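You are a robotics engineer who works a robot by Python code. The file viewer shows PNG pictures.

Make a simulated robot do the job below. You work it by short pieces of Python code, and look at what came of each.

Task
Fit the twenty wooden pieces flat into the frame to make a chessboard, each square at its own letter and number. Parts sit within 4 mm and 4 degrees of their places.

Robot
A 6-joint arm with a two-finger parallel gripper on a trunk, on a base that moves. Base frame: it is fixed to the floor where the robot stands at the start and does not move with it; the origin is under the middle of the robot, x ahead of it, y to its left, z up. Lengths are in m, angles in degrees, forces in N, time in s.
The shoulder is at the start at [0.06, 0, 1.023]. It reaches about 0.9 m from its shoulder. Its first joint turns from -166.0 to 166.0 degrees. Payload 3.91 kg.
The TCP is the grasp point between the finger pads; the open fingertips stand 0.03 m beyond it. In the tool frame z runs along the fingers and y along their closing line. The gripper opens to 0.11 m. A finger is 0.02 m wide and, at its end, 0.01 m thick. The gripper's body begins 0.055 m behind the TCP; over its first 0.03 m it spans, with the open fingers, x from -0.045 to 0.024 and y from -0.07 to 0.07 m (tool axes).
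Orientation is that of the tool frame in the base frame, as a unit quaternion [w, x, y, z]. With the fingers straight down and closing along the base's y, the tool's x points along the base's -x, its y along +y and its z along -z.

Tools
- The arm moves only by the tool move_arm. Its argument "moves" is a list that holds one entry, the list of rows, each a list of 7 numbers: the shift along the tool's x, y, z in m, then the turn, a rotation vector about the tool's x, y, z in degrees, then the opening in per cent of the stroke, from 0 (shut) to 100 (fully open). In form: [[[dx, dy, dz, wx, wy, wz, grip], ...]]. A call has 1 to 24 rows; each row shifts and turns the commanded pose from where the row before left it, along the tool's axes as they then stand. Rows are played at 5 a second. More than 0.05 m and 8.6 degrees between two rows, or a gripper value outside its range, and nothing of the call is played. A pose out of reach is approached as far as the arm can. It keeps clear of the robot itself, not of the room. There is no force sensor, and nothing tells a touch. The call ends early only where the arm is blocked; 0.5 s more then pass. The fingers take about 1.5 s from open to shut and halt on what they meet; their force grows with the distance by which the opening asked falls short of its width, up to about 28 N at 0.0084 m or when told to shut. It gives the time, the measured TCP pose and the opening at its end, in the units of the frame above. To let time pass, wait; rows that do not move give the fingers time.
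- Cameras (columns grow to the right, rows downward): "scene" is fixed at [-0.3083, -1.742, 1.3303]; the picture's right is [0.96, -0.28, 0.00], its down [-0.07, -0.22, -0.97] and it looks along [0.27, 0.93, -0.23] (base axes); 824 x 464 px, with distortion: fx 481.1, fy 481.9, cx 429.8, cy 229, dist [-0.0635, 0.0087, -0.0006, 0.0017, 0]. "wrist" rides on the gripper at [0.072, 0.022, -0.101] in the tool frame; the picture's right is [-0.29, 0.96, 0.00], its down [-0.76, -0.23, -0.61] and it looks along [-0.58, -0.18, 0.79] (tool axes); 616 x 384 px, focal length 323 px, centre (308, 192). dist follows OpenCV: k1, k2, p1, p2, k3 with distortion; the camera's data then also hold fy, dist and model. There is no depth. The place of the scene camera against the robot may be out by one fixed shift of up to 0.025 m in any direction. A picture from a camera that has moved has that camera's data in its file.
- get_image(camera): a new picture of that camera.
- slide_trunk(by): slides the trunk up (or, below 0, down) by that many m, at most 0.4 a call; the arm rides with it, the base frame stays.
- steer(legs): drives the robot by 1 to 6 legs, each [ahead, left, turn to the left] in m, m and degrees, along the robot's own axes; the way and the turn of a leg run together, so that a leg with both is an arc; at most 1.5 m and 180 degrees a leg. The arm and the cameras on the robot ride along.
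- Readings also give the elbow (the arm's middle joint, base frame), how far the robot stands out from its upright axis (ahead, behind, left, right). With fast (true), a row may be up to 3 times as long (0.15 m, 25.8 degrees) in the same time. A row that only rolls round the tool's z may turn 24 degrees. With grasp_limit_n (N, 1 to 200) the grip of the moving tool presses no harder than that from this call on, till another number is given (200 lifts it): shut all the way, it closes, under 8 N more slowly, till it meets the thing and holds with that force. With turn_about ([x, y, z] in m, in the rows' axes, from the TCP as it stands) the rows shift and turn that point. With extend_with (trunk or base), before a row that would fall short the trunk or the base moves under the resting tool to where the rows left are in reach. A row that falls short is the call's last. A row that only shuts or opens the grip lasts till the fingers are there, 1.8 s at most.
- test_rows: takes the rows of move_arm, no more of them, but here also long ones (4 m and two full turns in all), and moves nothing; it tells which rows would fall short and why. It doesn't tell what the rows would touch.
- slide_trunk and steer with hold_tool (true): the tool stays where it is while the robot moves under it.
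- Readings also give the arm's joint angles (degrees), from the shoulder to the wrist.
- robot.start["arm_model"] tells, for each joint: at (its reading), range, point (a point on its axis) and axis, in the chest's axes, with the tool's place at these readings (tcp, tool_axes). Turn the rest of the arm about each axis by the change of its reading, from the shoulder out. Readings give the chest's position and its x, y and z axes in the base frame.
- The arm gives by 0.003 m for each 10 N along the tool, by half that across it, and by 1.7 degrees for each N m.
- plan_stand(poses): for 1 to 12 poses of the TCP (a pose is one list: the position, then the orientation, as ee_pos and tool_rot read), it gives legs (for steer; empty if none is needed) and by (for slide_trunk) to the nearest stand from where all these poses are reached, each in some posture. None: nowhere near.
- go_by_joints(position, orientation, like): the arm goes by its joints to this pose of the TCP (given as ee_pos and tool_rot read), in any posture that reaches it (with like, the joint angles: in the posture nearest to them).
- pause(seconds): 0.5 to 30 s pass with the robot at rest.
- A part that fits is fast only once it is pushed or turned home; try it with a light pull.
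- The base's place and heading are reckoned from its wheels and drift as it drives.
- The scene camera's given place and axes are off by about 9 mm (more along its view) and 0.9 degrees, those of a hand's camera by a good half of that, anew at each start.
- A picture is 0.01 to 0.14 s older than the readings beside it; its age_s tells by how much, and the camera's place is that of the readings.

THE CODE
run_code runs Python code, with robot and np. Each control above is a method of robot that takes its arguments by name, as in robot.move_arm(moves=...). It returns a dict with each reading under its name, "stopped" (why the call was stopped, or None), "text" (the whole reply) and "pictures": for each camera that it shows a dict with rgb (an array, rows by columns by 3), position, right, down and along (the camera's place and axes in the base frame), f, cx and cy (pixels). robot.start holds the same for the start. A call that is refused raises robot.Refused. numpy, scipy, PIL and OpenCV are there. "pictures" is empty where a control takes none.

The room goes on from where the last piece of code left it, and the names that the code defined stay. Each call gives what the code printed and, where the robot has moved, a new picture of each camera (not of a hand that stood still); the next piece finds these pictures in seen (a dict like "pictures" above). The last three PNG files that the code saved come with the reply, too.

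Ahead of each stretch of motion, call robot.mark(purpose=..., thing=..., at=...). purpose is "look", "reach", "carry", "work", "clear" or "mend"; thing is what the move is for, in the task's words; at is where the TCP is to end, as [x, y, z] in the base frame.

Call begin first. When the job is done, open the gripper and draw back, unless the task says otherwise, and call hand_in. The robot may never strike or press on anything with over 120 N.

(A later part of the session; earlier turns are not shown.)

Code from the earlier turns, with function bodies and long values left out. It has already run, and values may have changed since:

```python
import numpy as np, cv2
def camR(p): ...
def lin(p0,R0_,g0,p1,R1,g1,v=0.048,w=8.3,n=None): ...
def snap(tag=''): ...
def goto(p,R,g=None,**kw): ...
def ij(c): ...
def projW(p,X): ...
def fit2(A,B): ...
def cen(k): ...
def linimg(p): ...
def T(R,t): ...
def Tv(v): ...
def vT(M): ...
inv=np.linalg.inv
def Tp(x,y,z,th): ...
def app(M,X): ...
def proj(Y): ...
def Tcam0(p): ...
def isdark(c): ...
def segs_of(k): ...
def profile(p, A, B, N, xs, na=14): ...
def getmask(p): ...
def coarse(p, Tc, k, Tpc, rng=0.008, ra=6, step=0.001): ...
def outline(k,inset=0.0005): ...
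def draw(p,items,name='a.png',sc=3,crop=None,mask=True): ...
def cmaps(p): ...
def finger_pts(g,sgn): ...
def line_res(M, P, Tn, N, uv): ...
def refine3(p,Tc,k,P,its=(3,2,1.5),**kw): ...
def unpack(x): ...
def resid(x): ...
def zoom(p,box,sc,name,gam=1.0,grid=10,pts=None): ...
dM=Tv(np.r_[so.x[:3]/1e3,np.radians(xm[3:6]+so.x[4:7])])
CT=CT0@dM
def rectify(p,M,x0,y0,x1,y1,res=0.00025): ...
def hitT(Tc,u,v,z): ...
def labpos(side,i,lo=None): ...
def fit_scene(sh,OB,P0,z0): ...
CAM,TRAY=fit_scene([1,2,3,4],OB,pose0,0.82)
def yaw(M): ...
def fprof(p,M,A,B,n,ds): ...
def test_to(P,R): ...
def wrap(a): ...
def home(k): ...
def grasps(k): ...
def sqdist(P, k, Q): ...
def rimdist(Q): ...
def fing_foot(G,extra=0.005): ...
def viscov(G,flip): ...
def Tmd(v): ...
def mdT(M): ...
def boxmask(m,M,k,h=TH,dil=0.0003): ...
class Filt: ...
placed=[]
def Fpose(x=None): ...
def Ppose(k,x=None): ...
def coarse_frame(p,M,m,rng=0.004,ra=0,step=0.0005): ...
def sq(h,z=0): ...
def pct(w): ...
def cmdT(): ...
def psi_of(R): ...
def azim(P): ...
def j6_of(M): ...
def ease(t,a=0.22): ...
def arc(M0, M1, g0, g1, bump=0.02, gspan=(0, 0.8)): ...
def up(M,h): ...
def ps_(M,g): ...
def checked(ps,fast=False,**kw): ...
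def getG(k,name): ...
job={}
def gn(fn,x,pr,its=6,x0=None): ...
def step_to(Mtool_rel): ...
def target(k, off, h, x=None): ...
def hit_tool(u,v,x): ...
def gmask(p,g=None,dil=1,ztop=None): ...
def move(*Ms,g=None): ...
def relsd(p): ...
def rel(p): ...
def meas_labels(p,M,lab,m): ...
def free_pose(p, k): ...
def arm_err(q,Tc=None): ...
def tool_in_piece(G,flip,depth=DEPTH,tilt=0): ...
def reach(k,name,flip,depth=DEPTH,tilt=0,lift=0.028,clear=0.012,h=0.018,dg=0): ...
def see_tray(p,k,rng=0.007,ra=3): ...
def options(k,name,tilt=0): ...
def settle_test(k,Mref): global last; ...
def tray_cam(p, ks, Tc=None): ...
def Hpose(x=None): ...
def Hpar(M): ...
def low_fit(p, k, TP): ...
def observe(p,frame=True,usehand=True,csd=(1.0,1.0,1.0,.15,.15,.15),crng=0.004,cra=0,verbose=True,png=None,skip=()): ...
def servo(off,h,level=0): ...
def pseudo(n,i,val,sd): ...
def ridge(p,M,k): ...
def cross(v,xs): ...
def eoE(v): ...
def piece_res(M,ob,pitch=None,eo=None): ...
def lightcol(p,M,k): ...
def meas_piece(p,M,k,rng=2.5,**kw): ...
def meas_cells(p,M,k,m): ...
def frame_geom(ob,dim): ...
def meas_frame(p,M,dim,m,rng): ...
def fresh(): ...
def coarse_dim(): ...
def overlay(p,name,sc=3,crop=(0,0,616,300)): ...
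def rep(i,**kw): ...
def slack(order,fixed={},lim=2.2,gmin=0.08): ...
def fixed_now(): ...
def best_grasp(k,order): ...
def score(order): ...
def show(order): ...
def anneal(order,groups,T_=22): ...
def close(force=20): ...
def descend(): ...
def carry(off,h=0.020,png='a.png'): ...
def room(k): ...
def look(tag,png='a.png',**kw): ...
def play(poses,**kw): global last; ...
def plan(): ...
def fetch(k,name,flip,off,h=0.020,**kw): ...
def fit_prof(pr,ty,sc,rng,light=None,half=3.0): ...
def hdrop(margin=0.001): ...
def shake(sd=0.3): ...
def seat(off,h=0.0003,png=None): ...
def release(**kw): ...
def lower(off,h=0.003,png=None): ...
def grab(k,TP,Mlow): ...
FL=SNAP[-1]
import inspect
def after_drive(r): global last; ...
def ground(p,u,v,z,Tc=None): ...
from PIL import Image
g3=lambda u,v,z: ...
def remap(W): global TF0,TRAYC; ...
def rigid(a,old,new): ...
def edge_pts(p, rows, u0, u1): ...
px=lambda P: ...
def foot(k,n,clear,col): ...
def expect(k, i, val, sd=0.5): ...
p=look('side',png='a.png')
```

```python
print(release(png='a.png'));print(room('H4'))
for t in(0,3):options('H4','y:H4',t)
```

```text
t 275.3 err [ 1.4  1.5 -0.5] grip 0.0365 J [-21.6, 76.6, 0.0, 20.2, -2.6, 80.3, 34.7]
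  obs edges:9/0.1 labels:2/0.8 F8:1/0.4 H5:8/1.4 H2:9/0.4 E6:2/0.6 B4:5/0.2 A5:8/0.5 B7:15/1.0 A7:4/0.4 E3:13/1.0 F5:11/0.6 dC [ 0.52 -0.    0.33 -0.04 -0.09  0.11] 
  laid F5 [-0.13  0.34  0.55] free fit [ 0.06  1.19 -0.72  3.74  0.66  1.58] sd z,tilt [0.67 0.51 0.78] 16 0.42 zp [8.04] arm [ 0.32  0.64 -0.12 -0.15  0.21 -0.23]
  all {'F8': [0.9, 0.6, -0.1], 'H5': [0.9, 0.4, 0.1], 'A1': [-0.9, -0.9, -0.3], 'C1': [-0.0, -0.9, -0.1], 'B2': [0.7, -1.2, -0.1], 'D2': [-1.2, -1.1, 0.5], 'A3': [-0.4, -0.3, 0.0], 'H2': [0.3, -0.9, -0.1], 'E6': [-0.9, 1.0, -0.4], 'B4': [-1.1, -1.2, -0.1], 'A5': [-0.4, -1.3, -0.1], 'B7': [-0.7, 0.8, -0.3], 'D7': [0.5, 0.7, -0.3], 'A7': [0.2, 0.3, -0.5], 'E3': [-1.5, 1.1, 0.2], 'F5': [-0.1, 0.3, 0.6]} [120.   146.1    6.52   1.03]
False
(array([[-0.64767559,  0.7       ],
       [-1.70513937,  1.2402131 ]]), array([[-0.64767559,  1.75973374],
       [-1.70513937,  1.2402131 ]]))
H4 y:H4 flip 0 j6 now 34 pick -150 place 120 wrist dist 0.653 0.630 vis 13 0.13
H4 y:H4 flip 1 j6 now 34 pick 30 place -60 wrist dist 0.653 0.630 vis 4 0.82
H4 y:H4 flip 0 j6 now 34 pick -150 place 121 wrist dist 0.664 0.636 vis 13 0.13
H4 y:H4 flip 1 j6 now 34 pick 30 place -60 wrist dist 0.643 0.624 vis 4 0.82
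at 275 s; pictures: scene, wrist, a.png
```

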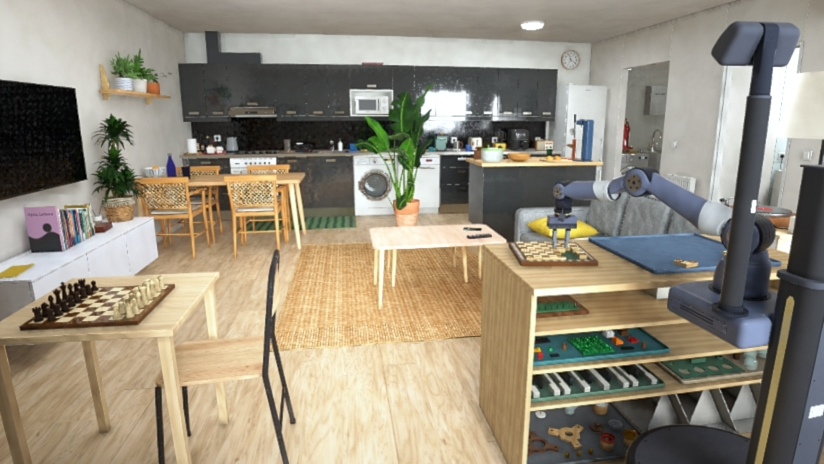

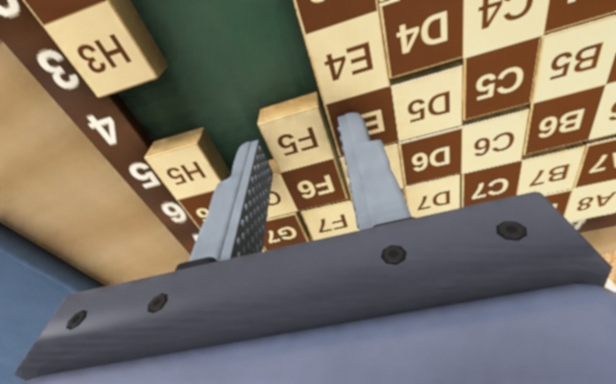

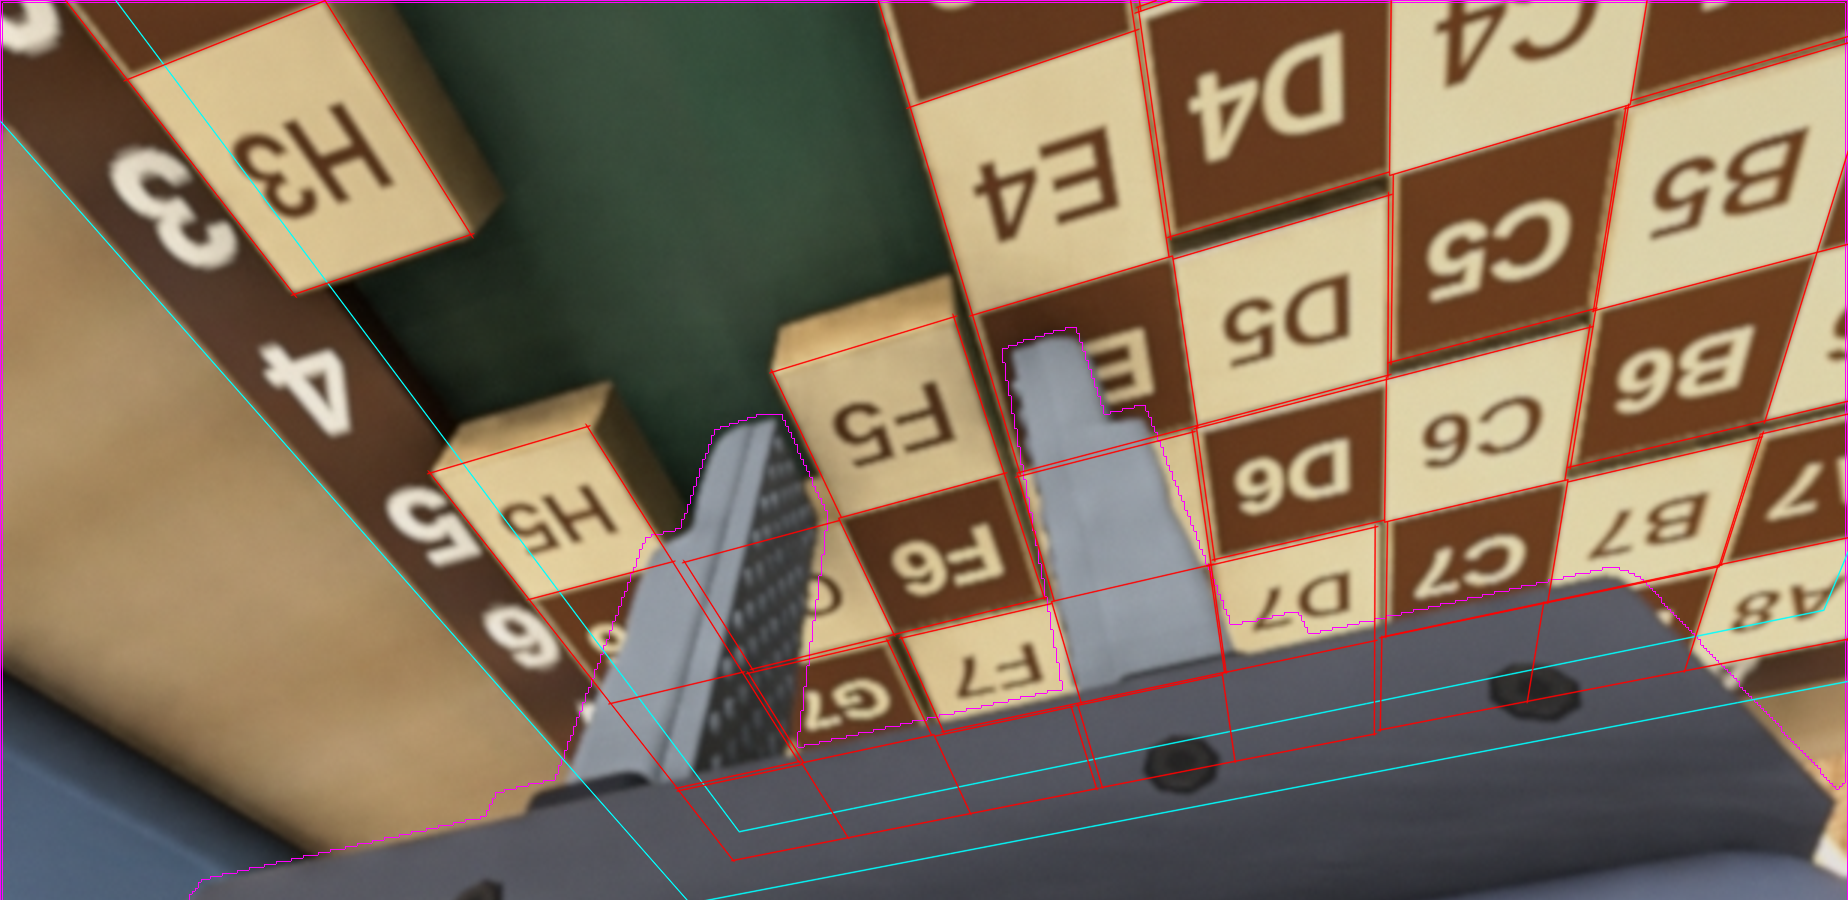

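```python
q=snap('F5 check');q['cmd']=cmdT();FL.noise('F5',[.5,.5,.6]);observe(q)
e,sd_,n,rms=free_pose(q,'F5');print(e.round(2),sd_.round(2),n,rms,FL.g('F5'))
im=np.mean([snap('x')['rgb'].astype(float) for i in range(3)],0).astype(np.uint8)
Image.fromarray(im[70:260,190:420]).resize((1610,1330),Image.LANCZOS).save('a.png')
```

```text
obs edges:9/0.1 labels:2/0.6 F8:1/0.3 H5:8/1.5 H2:9/0.3 E6:2/0.4 B4:5/0.2 A5:8/0.4 B7:16/0.9 A7:4/0.4 E3:13/1.0 F5:11/0.6 dC [ 0.45 -0.01  0.26 -0.04 -0.07  0.1 ] 
[-0.06  0.89 -0.35  3.89  1.05  1.69] [0.17 0.49 0.63 0.5  0.73 0.22] 17 0.47207290957347103 [-0.13633531  0.35164542  0.64484176]
at 275 s; pictures: a.png
```

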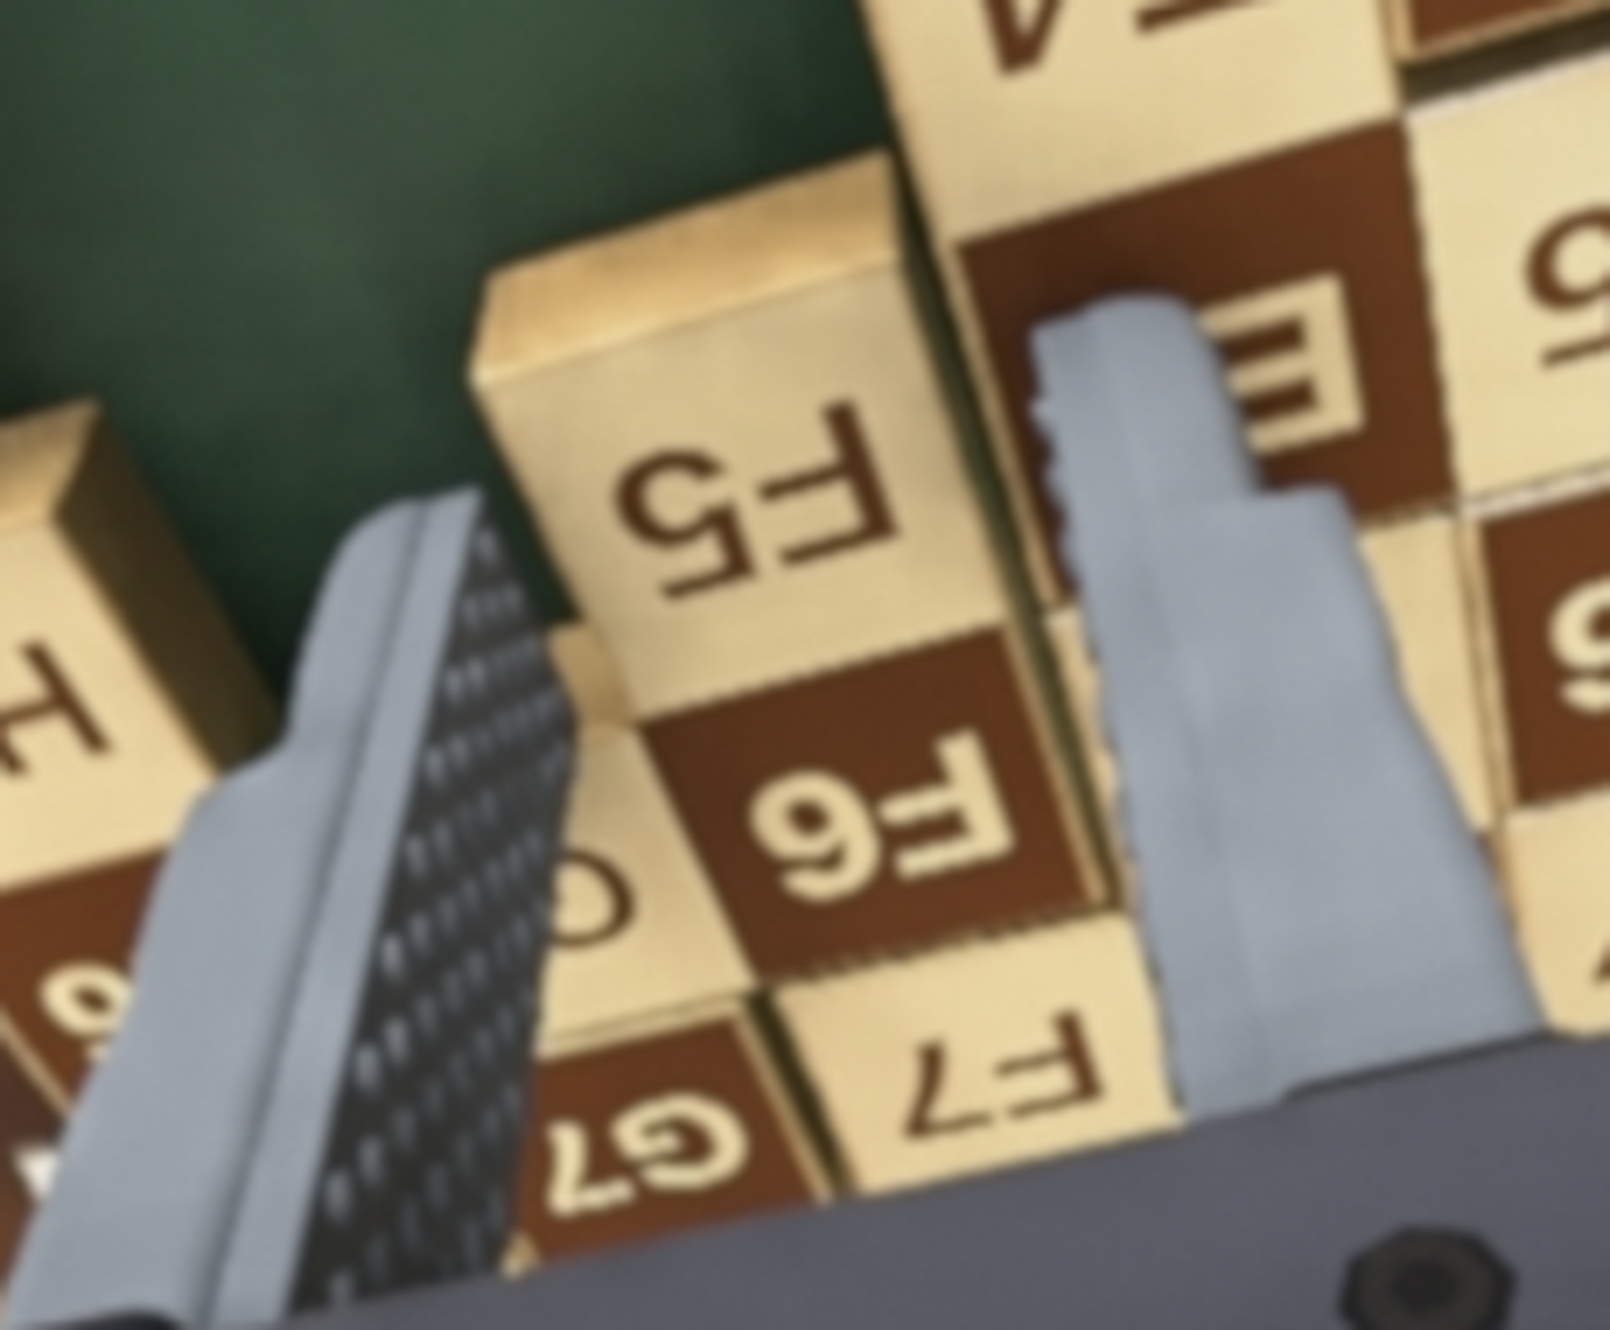

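```python
p=reach('H4','y:H4',1,depth=0.004,tilt=0,clear=0.011)
p=descend();e=mdT(CT@job['Mlow']@job['TP'])
if e[2]<0.9:
    _=close()
    p=carry((0.8,-0.3),0.020);print(room('H4')[1].round(2).tolist(),hdrop())
    e,sd_,n,rms=free_pose(p,'F5');print('F5 free',e.round(2),sd_.round(2),n,rms,FL.g('F5'))
```

```text
t 280.7 err [ 2.7  2.1 -0.3] grip 0.0396 J [45.6, 70.8, 0.0, 30.8, 0.0, 78.6, 30.1]
  tray H4 score 0.85 vis 0.82 n 19 rms 0.23 world shift [ 1.6  0.4 -0.4] 0.0
t 281.6 err [ 1.9  1.1 -0.6] grip 0.0396 J [45.7, 71.9, 0.0, 32.5, 0.0, 75.9, 30.5]
  low n 14 rms 0.22 tool-frame error [-0.48  0.34 -0.98 -0.28 -0.35 -0.28]
t 282.6 err [ 1.7  1.6 -0.6] grip 0.0282 J [45.7, 71.9, 0.0, 32.6, 0.1, 75.8, 30.5]
  obs held:5/0.5  H [-0.89 -0.31 -0.97 -0.29 -0.38 -0.  ]
t 287.2 err [ 2.5  2.1 -0.3] grip 0.0282 J [-17.3, 65.2, 0.0, 41.6, 0.0, 73.4, -59.8]
  obs held:5/0.4 edges:25/1.4 labels:12/0.4 F8:17/0.6 H5:12/1.2 H2:12/0.4 dC [-0.46 -0.62 -0.79 -0.02  0.1   0.05] H [-0.88 -0.3  -0.95 -0.3  -0.34 -0.01]
   hover piece from home [ 2.93  2.5  19.86 -0.5   0.28 -0.19] sd [0.21 0.14 0.24] arm [ 1.54 -3.38 -0.21  0.37  0.19 -0.2 ]
[[-0.79, 1.63], [-1.68, 1.39]] 0.005947142477874854
F5 free [-0.69  0.03 -0.1  -0.06 -0.01  0.53] [1.66 1.86 2.92 2.94 2.88 2.84] 2 0.002119489645336042 [-0.31282972  0.47843949  0.62676191]
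at 287 s; pictures: scene, wrist, a.png
```

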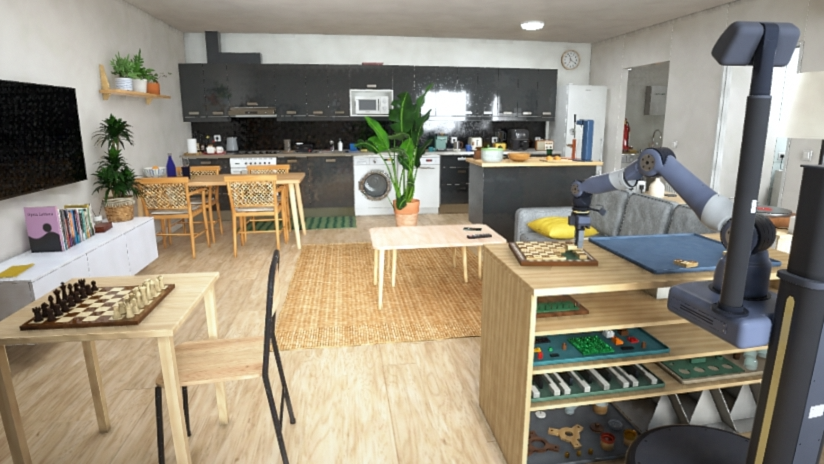

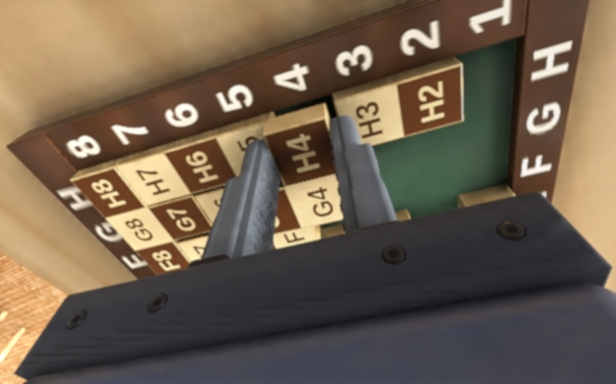

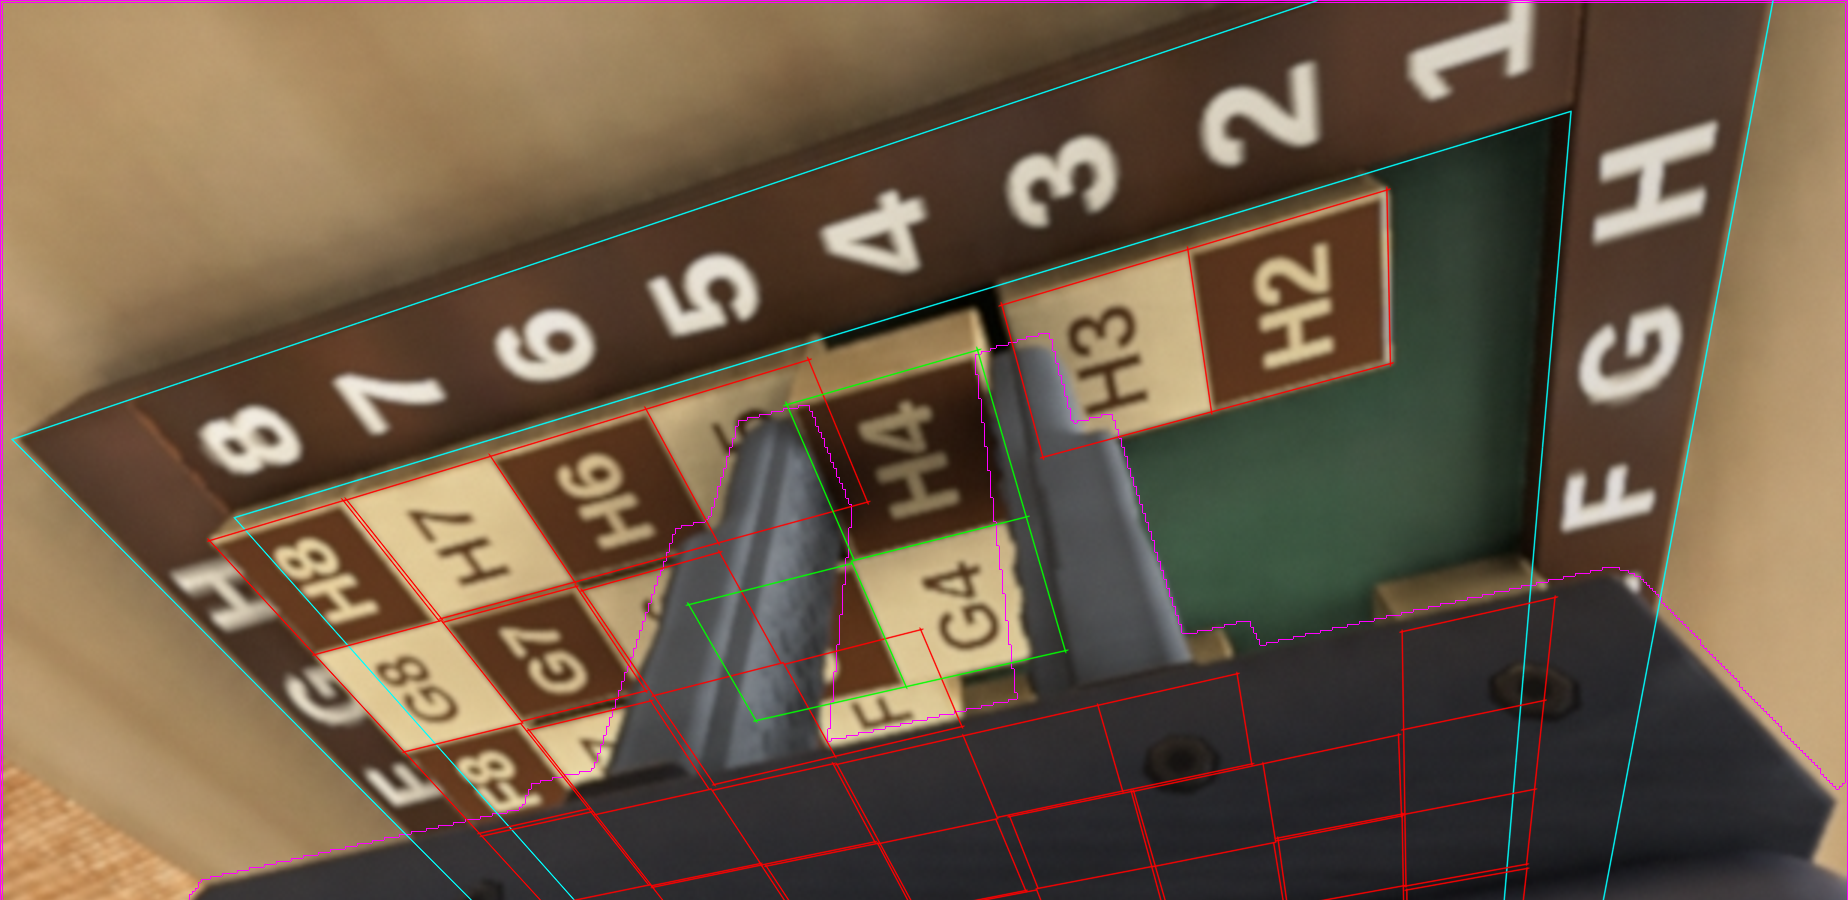

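```python
MEAN=np.array([0.6,-1.5,-0.2])
p=lower((0.55,-0.15),0.0168);print(room('H4')[1].round(2).tolist())
```

```text
t 287.9 err [2.2 0.7 0.5] grip 0.0282 J [-17.5, 65.1, 0.0, 42.2, -0.1, 73.0, -60.0]
  obs edges:25/1.3 labels:12/0.3 F8:18/0.6 H5:12/1.0 H2:11/0.4 dC [-1.01 -0.99  0.04 -0.03  0.05 -0.02] H [-0.88 -0.3  -0.95 -0.3  -0.34 -0.01]
   in piece from home [ 1.63 -0.47 17.13 -0.59  0.16  0.32] sd [0.2  0.13 0.24] arm [ 0.43 -2.37  0.28  0.31  0.33  0.1 ]
[[-0.85, 1.59], [-1.66, 1.44]]
at 288 s; pictures: scene, wrist
```

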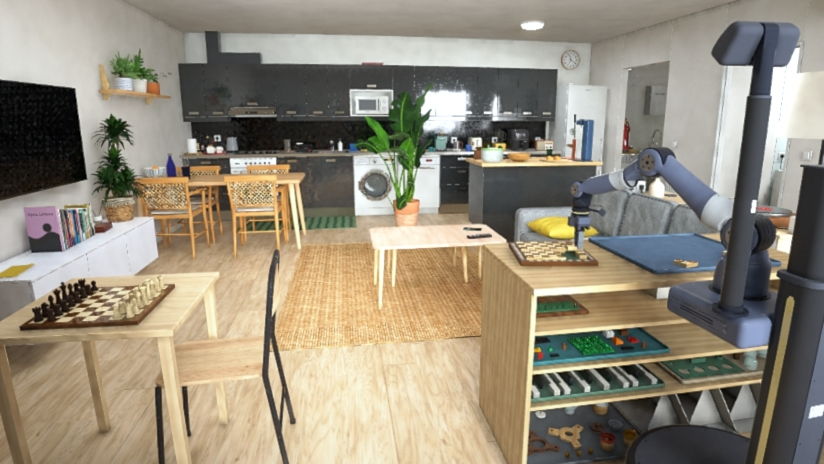

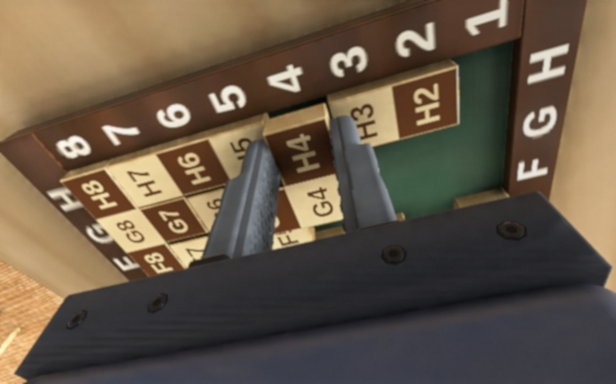

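```python
move(servo((0.5,-0.15),0.0165));p=look('above',png=None)
r_=p['rel'];rm=room('H4')[1];print(rm.round(2).tolist())
if rm[0,0]+0.6<r_[0]<rm[0,1]-0.5 and rm[1,0]+0.5<r_[1]<rm[1,1]-0.5:
    p=lower((0.45,-0.1),0.0088,png='a.png')
```

```text
t 288.5 err [2.8 1.7 0. ] grip 0.0282 J [-17.7, 65.1, 0.0, 42.2, -0.4, 72.8, -59.3]
  obs edges:24/1.4 labels:12/0.3 F8:18/0.6 H5:12/0.9 H2:11/0.4 dC [-0.81 -0.18 -0.21 -0.11 -0.02 -0.02] H [-0.88 -0.3  -0.95 -0.3  -0.34 -0.01]
   above piece from home [ 0.61  0.16 17.03 -0.23  0.1  -0.16] sd [0.2  0.13 0.24] arm [ 0.29 -2.26  0.76  0.07  0.06 -0.07]
[[-0.88, 1.57], [-1.62, 1.48]]
t 289.4 err [0.7 1.3 0.1] grip 0.0282 J [-17.8, 65.9, 0.0, 42.4, -0.3, 71.9, -59.3]
  obs edges:22/1.0 labels:10/0.2 F8:18/0.6 H5:12/0.5 H2:12/0.4 dC [-0.59  0.18 -0.46 -0.12  0.01 -0.03] H [-0.88 -0.3  -0.95 -0.3  -0.34 -0.01]
   in piece from home [-0.52 -0.62  7.73 -0.38  0.1  -0.04] sd [0.2  0.13 0.24] arm [ 0.32 -1.12 -0.35  0.14  0.18 -0.12]
at 289 s; pictures: scene, wrist, a.png
```

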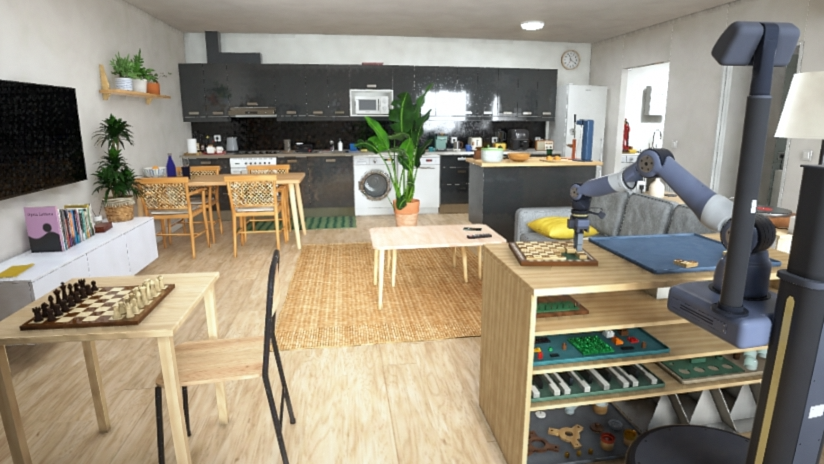

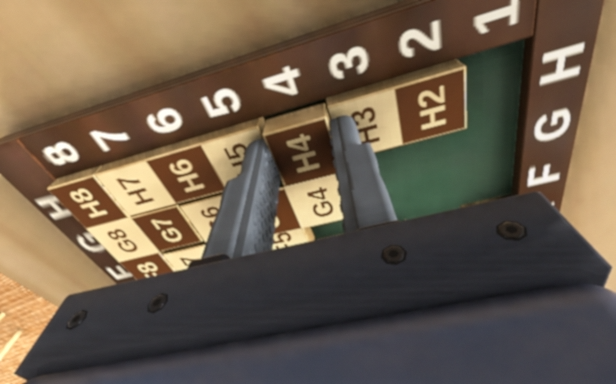

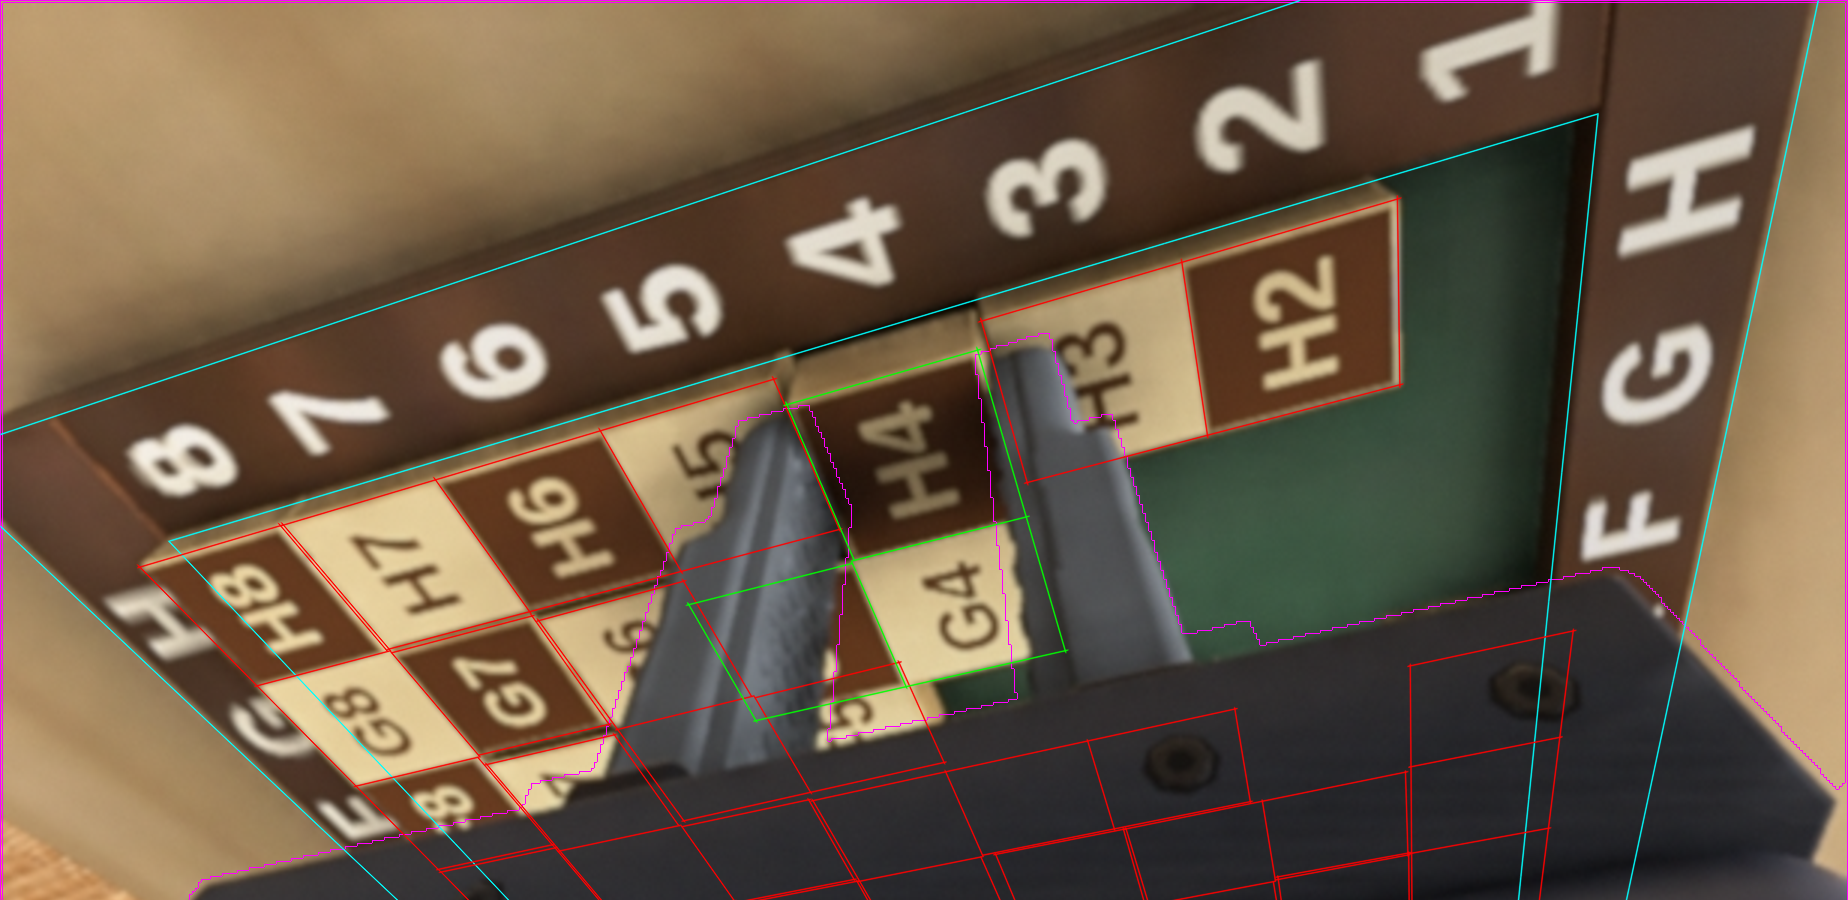

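```python
move(servo((-0.4,1.3),0.0074));FL.noise('F5',[.3,.6,.5]);shake(0.2);p=look('down',png=None)
r_=p['rel']
if r_[0]<0.1 and r_[1]>0.2 and arm_err(p)[2]<1.5: print(release(png='a.png'))
```

```text
t 290.0 err [0.6 2.2 0.7] grip 0.0282 J [-17.7, 66.2, 0.0, 41.7, -0.3, 72.3, -59.4]
  obs edges:22/1.0 labels:10/0.2 F8:17/0.7 H5:12/0.4 H2:12/0.4 dC [-0.79  1.   -1.61 -0.14  0.06 -0.03] H [-0.88 -0.3  -0.95 -0.3  -0.34 -0.01]
   down piece from home [-0.36  1.45  7.66 -0.43  0.08 -0.02] sd [0.21 0.14 0.24] arm [ 0.37 -1.13 -0.27  0.14  0.24 -0.15]
t 290.5 err [0.6 1.9 0.7] grip 0.0366 J [-17.7, 66.2, 0.0, 41.7, -0.3, 72.4, -59.4]
  obs edges:22/0.9 labels:10/0.2 F8:17/0.6 H5:10/0.4 H2:12/0.4 F5:1/0.0 H4:14/0.7 dC [-0.78  0.98 -1.5  -0.11  0.06 -0.03] 
  laid H4 [ 0.7   1.53 -0.01] free fit [ 1.03  1.43  0.48 -0.35 -0.21  0.06] sd z,tilt [0.74 0.74 0.64] 14 0.18 zp [8.03] arm [ 0.08 -0.95 -0.4   0.09  0.33 -0.15]
  all {'F8': [0.7, 0.6, -0.0], 'H5': [0.7, 1.1, 0.1], 'A1': [-1.0, -0.8, -0.3], 'C1': [-0.2, -0.8, -0.1], 'B2': [0.7, -1.1, -0.1], 'D2': [-1.3, -1.0, 0.5], 'A3': [-0.4, -0.3, 0.0], 'H2': [0.2, -0.7, -0.1], 'E6': [-1.4, 1.1, -0.2], 'B4': [-1.5, -1.1, -0.1], 'A5': [-0.8, -1.2, -0.0], 'B7': [-1.2, 1.0, -0.2], 'D7': [0.5, 0.7, -0.3], 'A7': [-0.3, 0.4, -0.6], 'E3': [-1.9, 1.3, 0.2], 'F5': [-0.4, 0.6, 0.6], 'H4': [0.7, 1.5, -0.0]} [120.06 146.08   6.56   1.09]
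True
at 291 s; pictures: scene, wrist, a.png
```

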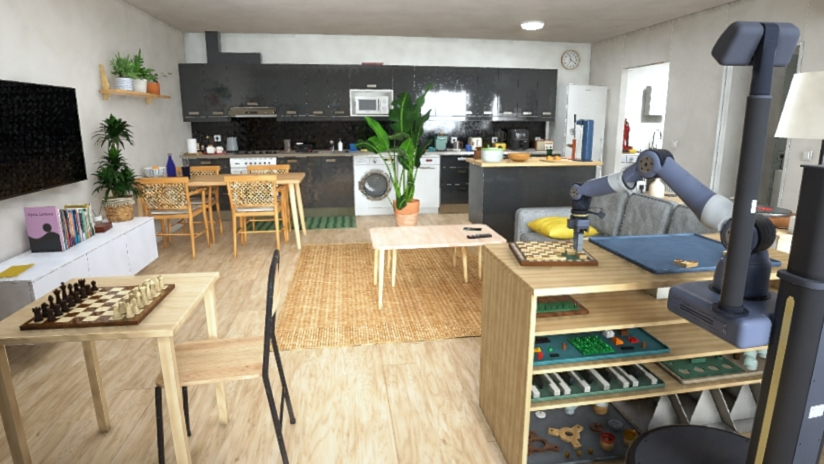

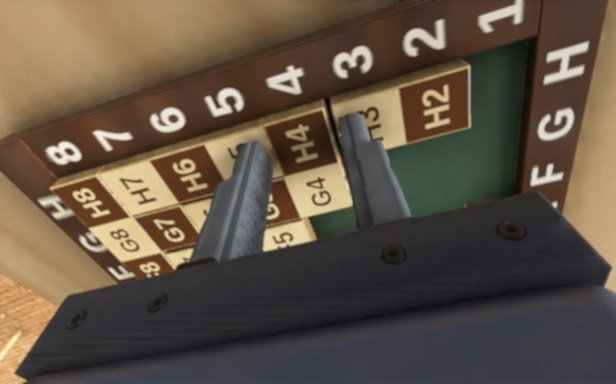

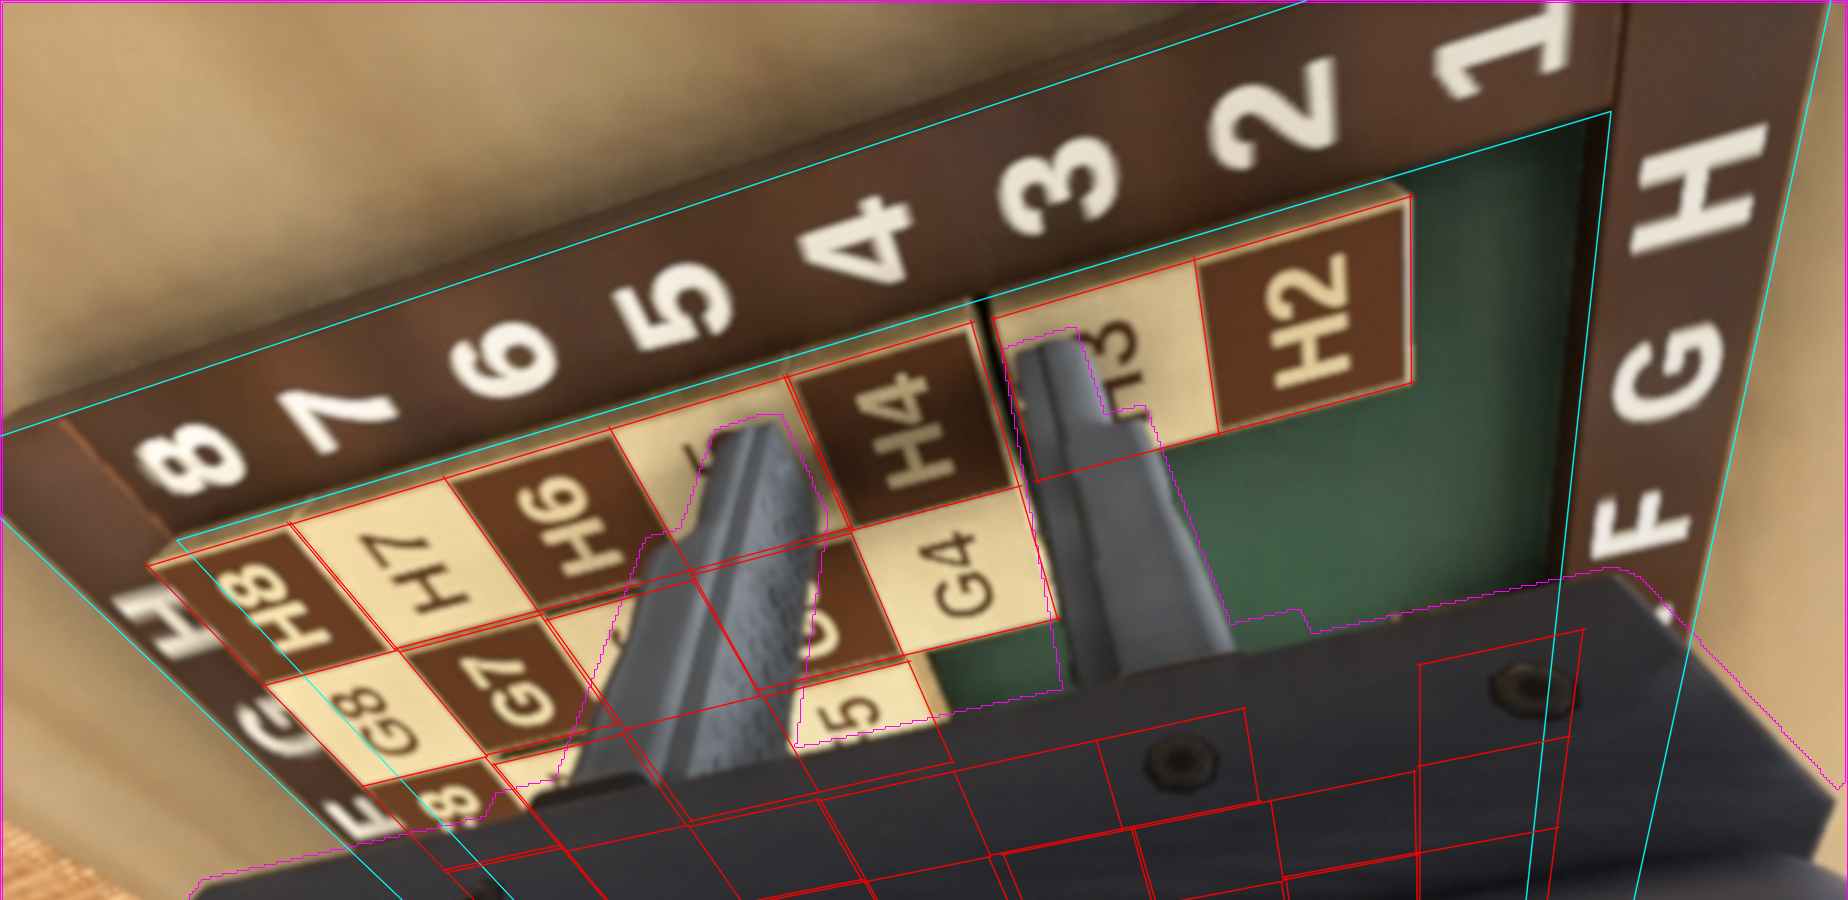

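```python
options('F1','y:F1+F2',0)
BIAS=np.array([-0.0012,-0.001,0.0])
p=reach('F1','y:F1+F2',0,depth=0.0055,tilt=0)
p=descend();e=mdT(CT@job['Mlow']@job['TP'])
if e[2]<1.5:
    _=close()
    p=carry((2.5,0.7),0.020);print(room('F1')[0].round(2).tolist(),hdrop())
```

```text
F1 y:F1+F2 flip 0 j6 now -60 pick -45 place 129 wrist dist 0.502 0.602 vis 15 0.15
F1 y:F1+F2 flip 1 j6 now -60 pick 135 place -51 wrist dist 0.502 0.602 vis 15 0.29
t 295.6 err [1.3 0.6 0.6] grip 0.0711 J [42.8, 47.1, 0.0, 78.0, -0.2, 55.1, -45.1]
  tray F1 score 1.00 vis 1.00 n 26 rms 0.48 world shift [ 0.  -0.9  0.5] -0.2
Traceback (most recent call last):
  File "code130", line 3, in <module>
    p=reach('F1','y:F1+F2',0,depth=0.0055,tilt=0)
  File "code40", line 14, in reach
    p=snap('pre '+k);p['cmd']=cmdT();job['pre']=p;job['Mpre']=see_tray(p,k);return p
                                                              ~~~~~~~~^^^^^
  File "code40", line 21, in see_tray
    assert len(ob)>=6 and piece_res(M,ob).std()<0.4
           ^^^^^^^^^^^^^^^^^^^^^^^^^^^^^^^^^^^^^^^^
AssertionError
at 296 s; pictures: scene, wrist
```

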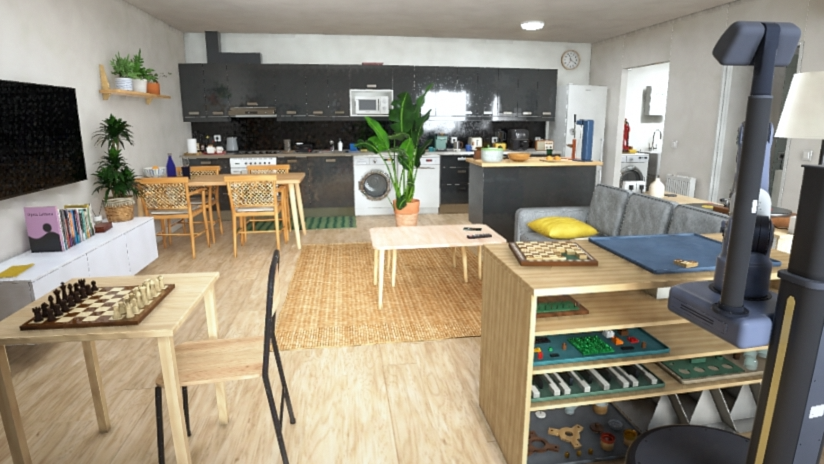

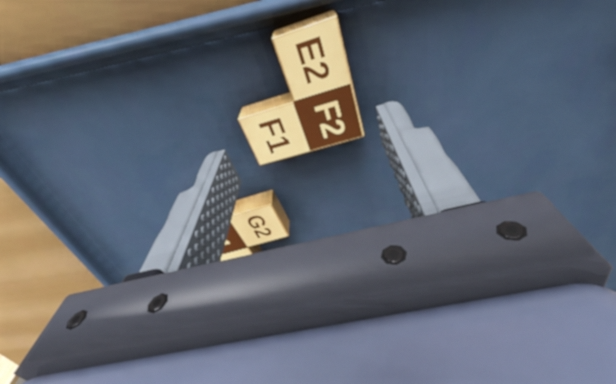

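```python
p=job['pre'];Tc=Tcam0(p)@dM;k='F1'
P1,sc,vis=coarse(p,Tc,k,TRAY[k],rng=0.004,ra=2,step=0.0006);M=M0=inv(Tc)@P1;x=np.zeros(6)
for r_ in(3.5,2.5,1.5):
    ob=meas_piece(p,M,k,r_);x,C=gn(lambda x:piece_res(M0@Tmd(x),ob)/ob[:,8],x,[5,5,2,.2,.2,5]);M=M0@Tmd(x)
e=piece_res(M,ob);print(np.c_[ob[:,:4],ob[:,8],e].round(2)[np.abs(e)>0.5]);print(((Tc@M)[:3,3]-TRAY[k][:3,3])*1e3,wrap(yaw(Tc@M)-yaw(TRAY[k])),np.median(np.abs(e)))
job['Mpre']=M
```

```text
[[ 0.33 -0.67 -1.    0.    0.44 -1.1 ]
 [ 0.33 -0.67 -1.    0.    0.52 -1.07]
 [-0.67  0.33 -1.    0.    0.69 -1.31]
 [-0.67  0.33 -1.    0.    0.69 -1.03]
 [ 0.33 -0.67  1.    0.    0.32 -0.73]]
[ 0.00062046 -0.94373252  0.54306662] -0.22679569060937865 0.20927015106657837
at 296 s; pictures: none, as the robot has not moved
```

```python
exec(inspect.getsource(see_tray).replace('std()<0.4','std()<0.6'))
p=descend();e=mdT(CT@job['Mlow']@job['TP'])
if e[2]<1.5:
    _=close()
    p=carry((2.5,0.7),0.020);print(room('F1')[0].round(2).tolist(),hdrop())
```

```text
t 296.4 err [ 1.5 -0.   0.4] grip 0.0711 J [42.9, 49.8, 0.0, 78.4, -0.2, 52.0, -45.2]
  low n 20 rms 0.30 tool-frame error [ 0.28  0.28 -0.86 -0.01 -0.26 -0.06]
t 297.4 err [2.1 1.5 1.3] grip 0.0586 J [43.0, 49.8, 0.0, 78.2, -0.1, 52.3, -45.3]
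  obs held:18/1.5  H [ 0.22 -0.3  -0.95 -0.22 -0.23  0.12]
t 302.3 err [2.4 2.  1.1] grip 0.0586 J [-26.0, 60.2, 0.0, 51.7, 0.1, 68.1, 128.5]
  obs held:19/0.8 edges:8/0.6 H5:12/0.8 C1:8/0.5 D2:2/0.0 H2:8/0.3 E3:7/0.5 F5:8/0.7 H4:13/1.0 dC [-0.94 -1.99  0.19 -0.1  -0.01  0.  ] H [-0.09 -0.34 -0.65 -0.08 -0.15  0.1 ]
   hover piece from home [ 0.52  0.54 20.14 -0.14 -0.26  0.13] sd [0.21 0.11 0.29] arm [ 1.93  0.02  0.76 -0.16  0.21  0.12]
[[-0.91, 99.0], [-0.7, 1.98]] 0.007146146284997153
at 302 s; pictures: scene, wrist, a.png
```

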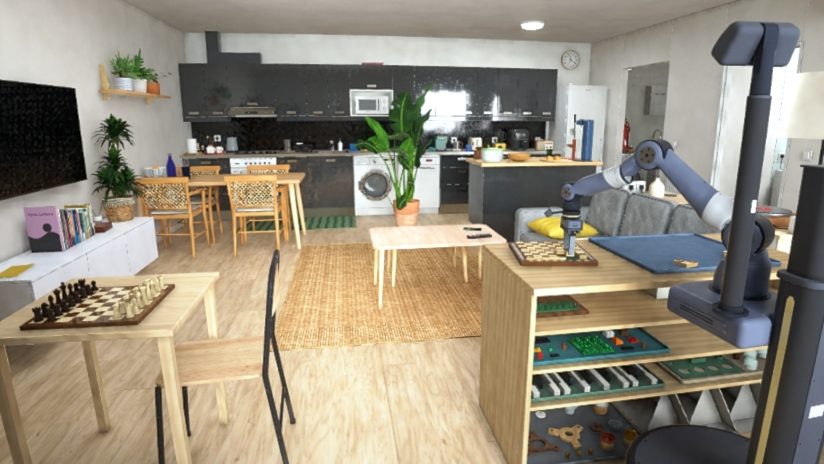

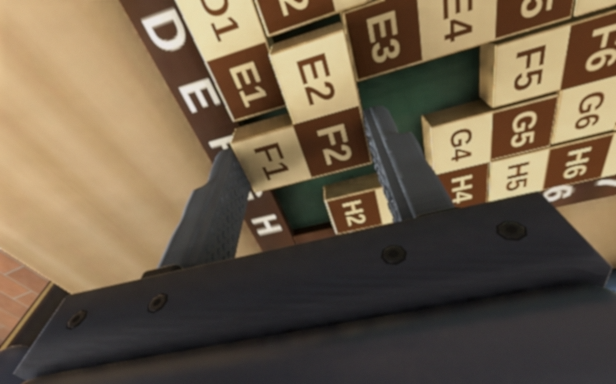

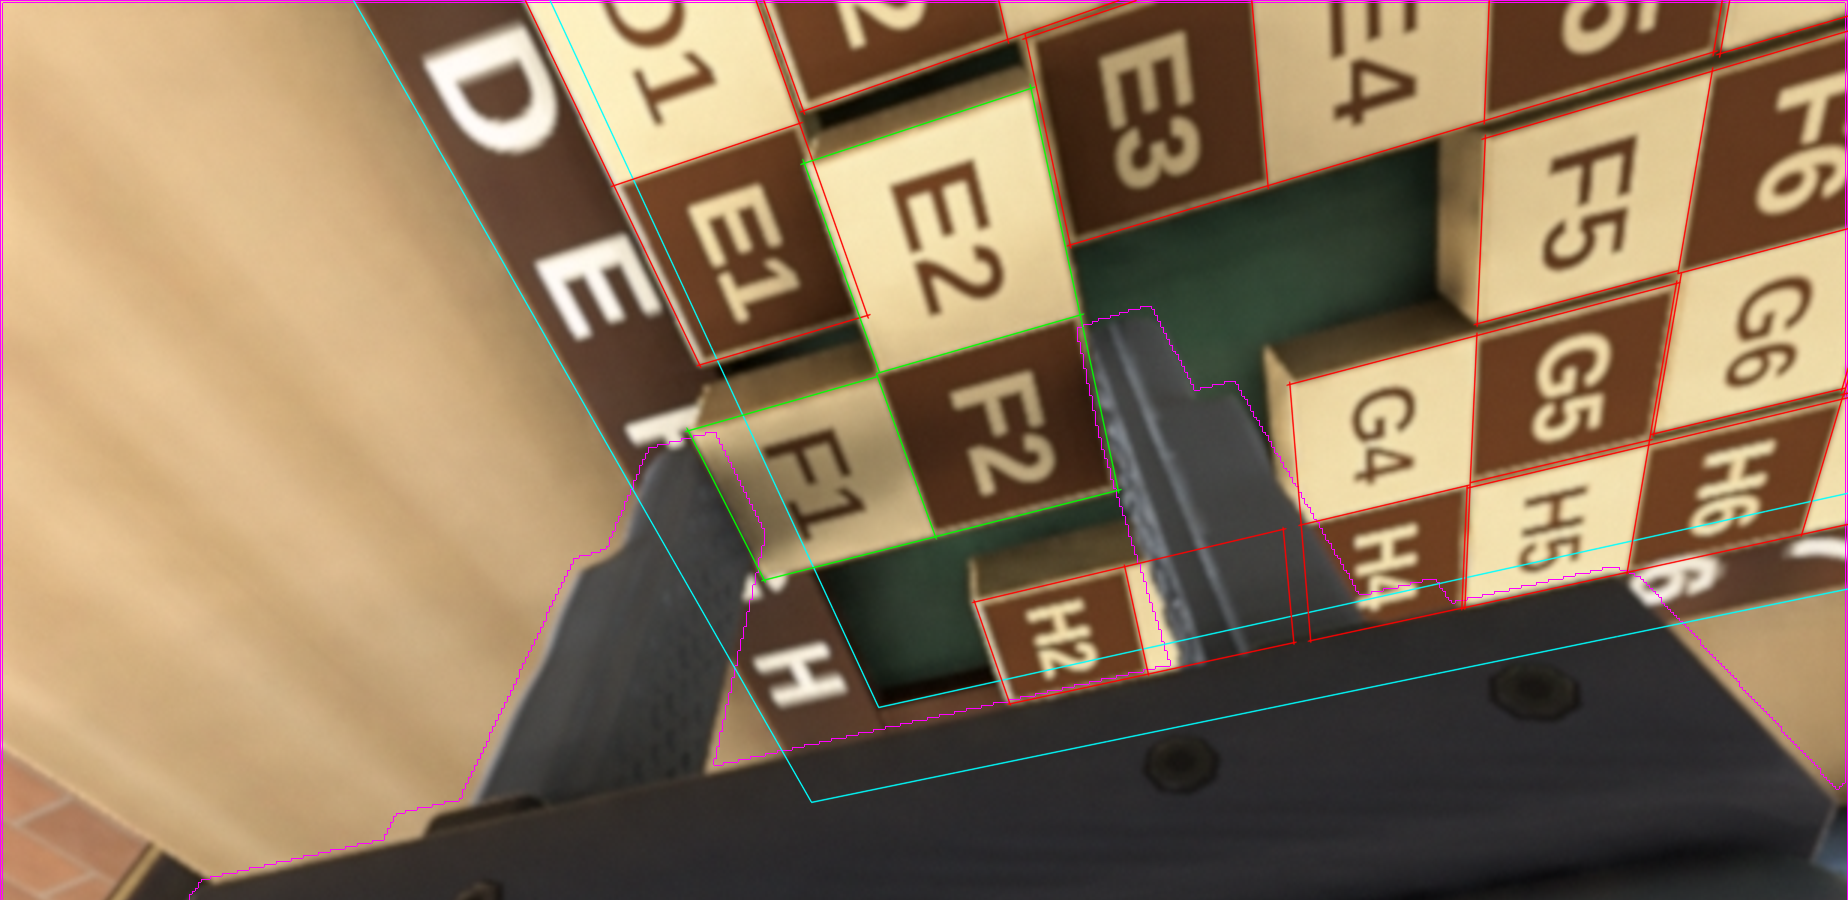

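```python
MEAN=np.array([0.6,-0.8,0.0])
p=lower((1.2,0.5),0.009)
r_=p['rel']
if 7.5<r_[2]<10.5 and -0.1<r_[1]<1.7:
    p=lower((0.6,0.6),0.003,png='a.png')
```

```text
t 303.2 err [ 2.9  1.9 -0.5] grip 0.0586 J [-26.0, 61.2, 0.0, 51.9, 0.1, 67.0, 128.5]
  obs edges:6/0.3 H5:4/0.4 C1:7/0.4 D2:1/0.1 H2:4/0.2 E3:9/0.4 F5:7/0.6 H4:12/0.7 dC [-1.09 -1.22 -1.23 -0.13 -0.02 -0.02] H [-0.09 -0.34 -0.65 -0.08 -0.15  0.1 ]
   in piece from home [ 0.05  0.29  8.93 -0.1  -0.32  0.16] sd [0.2  0.11 0.28] arm [ 1.87 -0.01  0.12 -0.22  0.2   0.28]
t 304.1 err [1.4 2.3 0.2] grip 0.0586 J [-26.0, 61.8, 0.0, 51.9, 0.1, 66.5, 128.9]
  obs edges:5/0.3 H5:3/0.2 C1:8/0.5 D2:1/0.0 H2:2/0.1 E3:10/0.5 F5:5/0.6 H4:14/1.1 dC [-1.58 -0.57 -0.54 -0.1   0.1  -0.04] H [-0.09 -0.34 -0.65 -0.08 -0.15  0.1 ]
   in piece from home [ 0.9   1.08  2.78 -0.12 -0.41 -0.33] sd [0.2  0.1  0.27] arm [ 2.1  -0.73 -0.1  -0.27  0.28 -0.05]
at 304 s; pictures: scene, wrist, a.png
```

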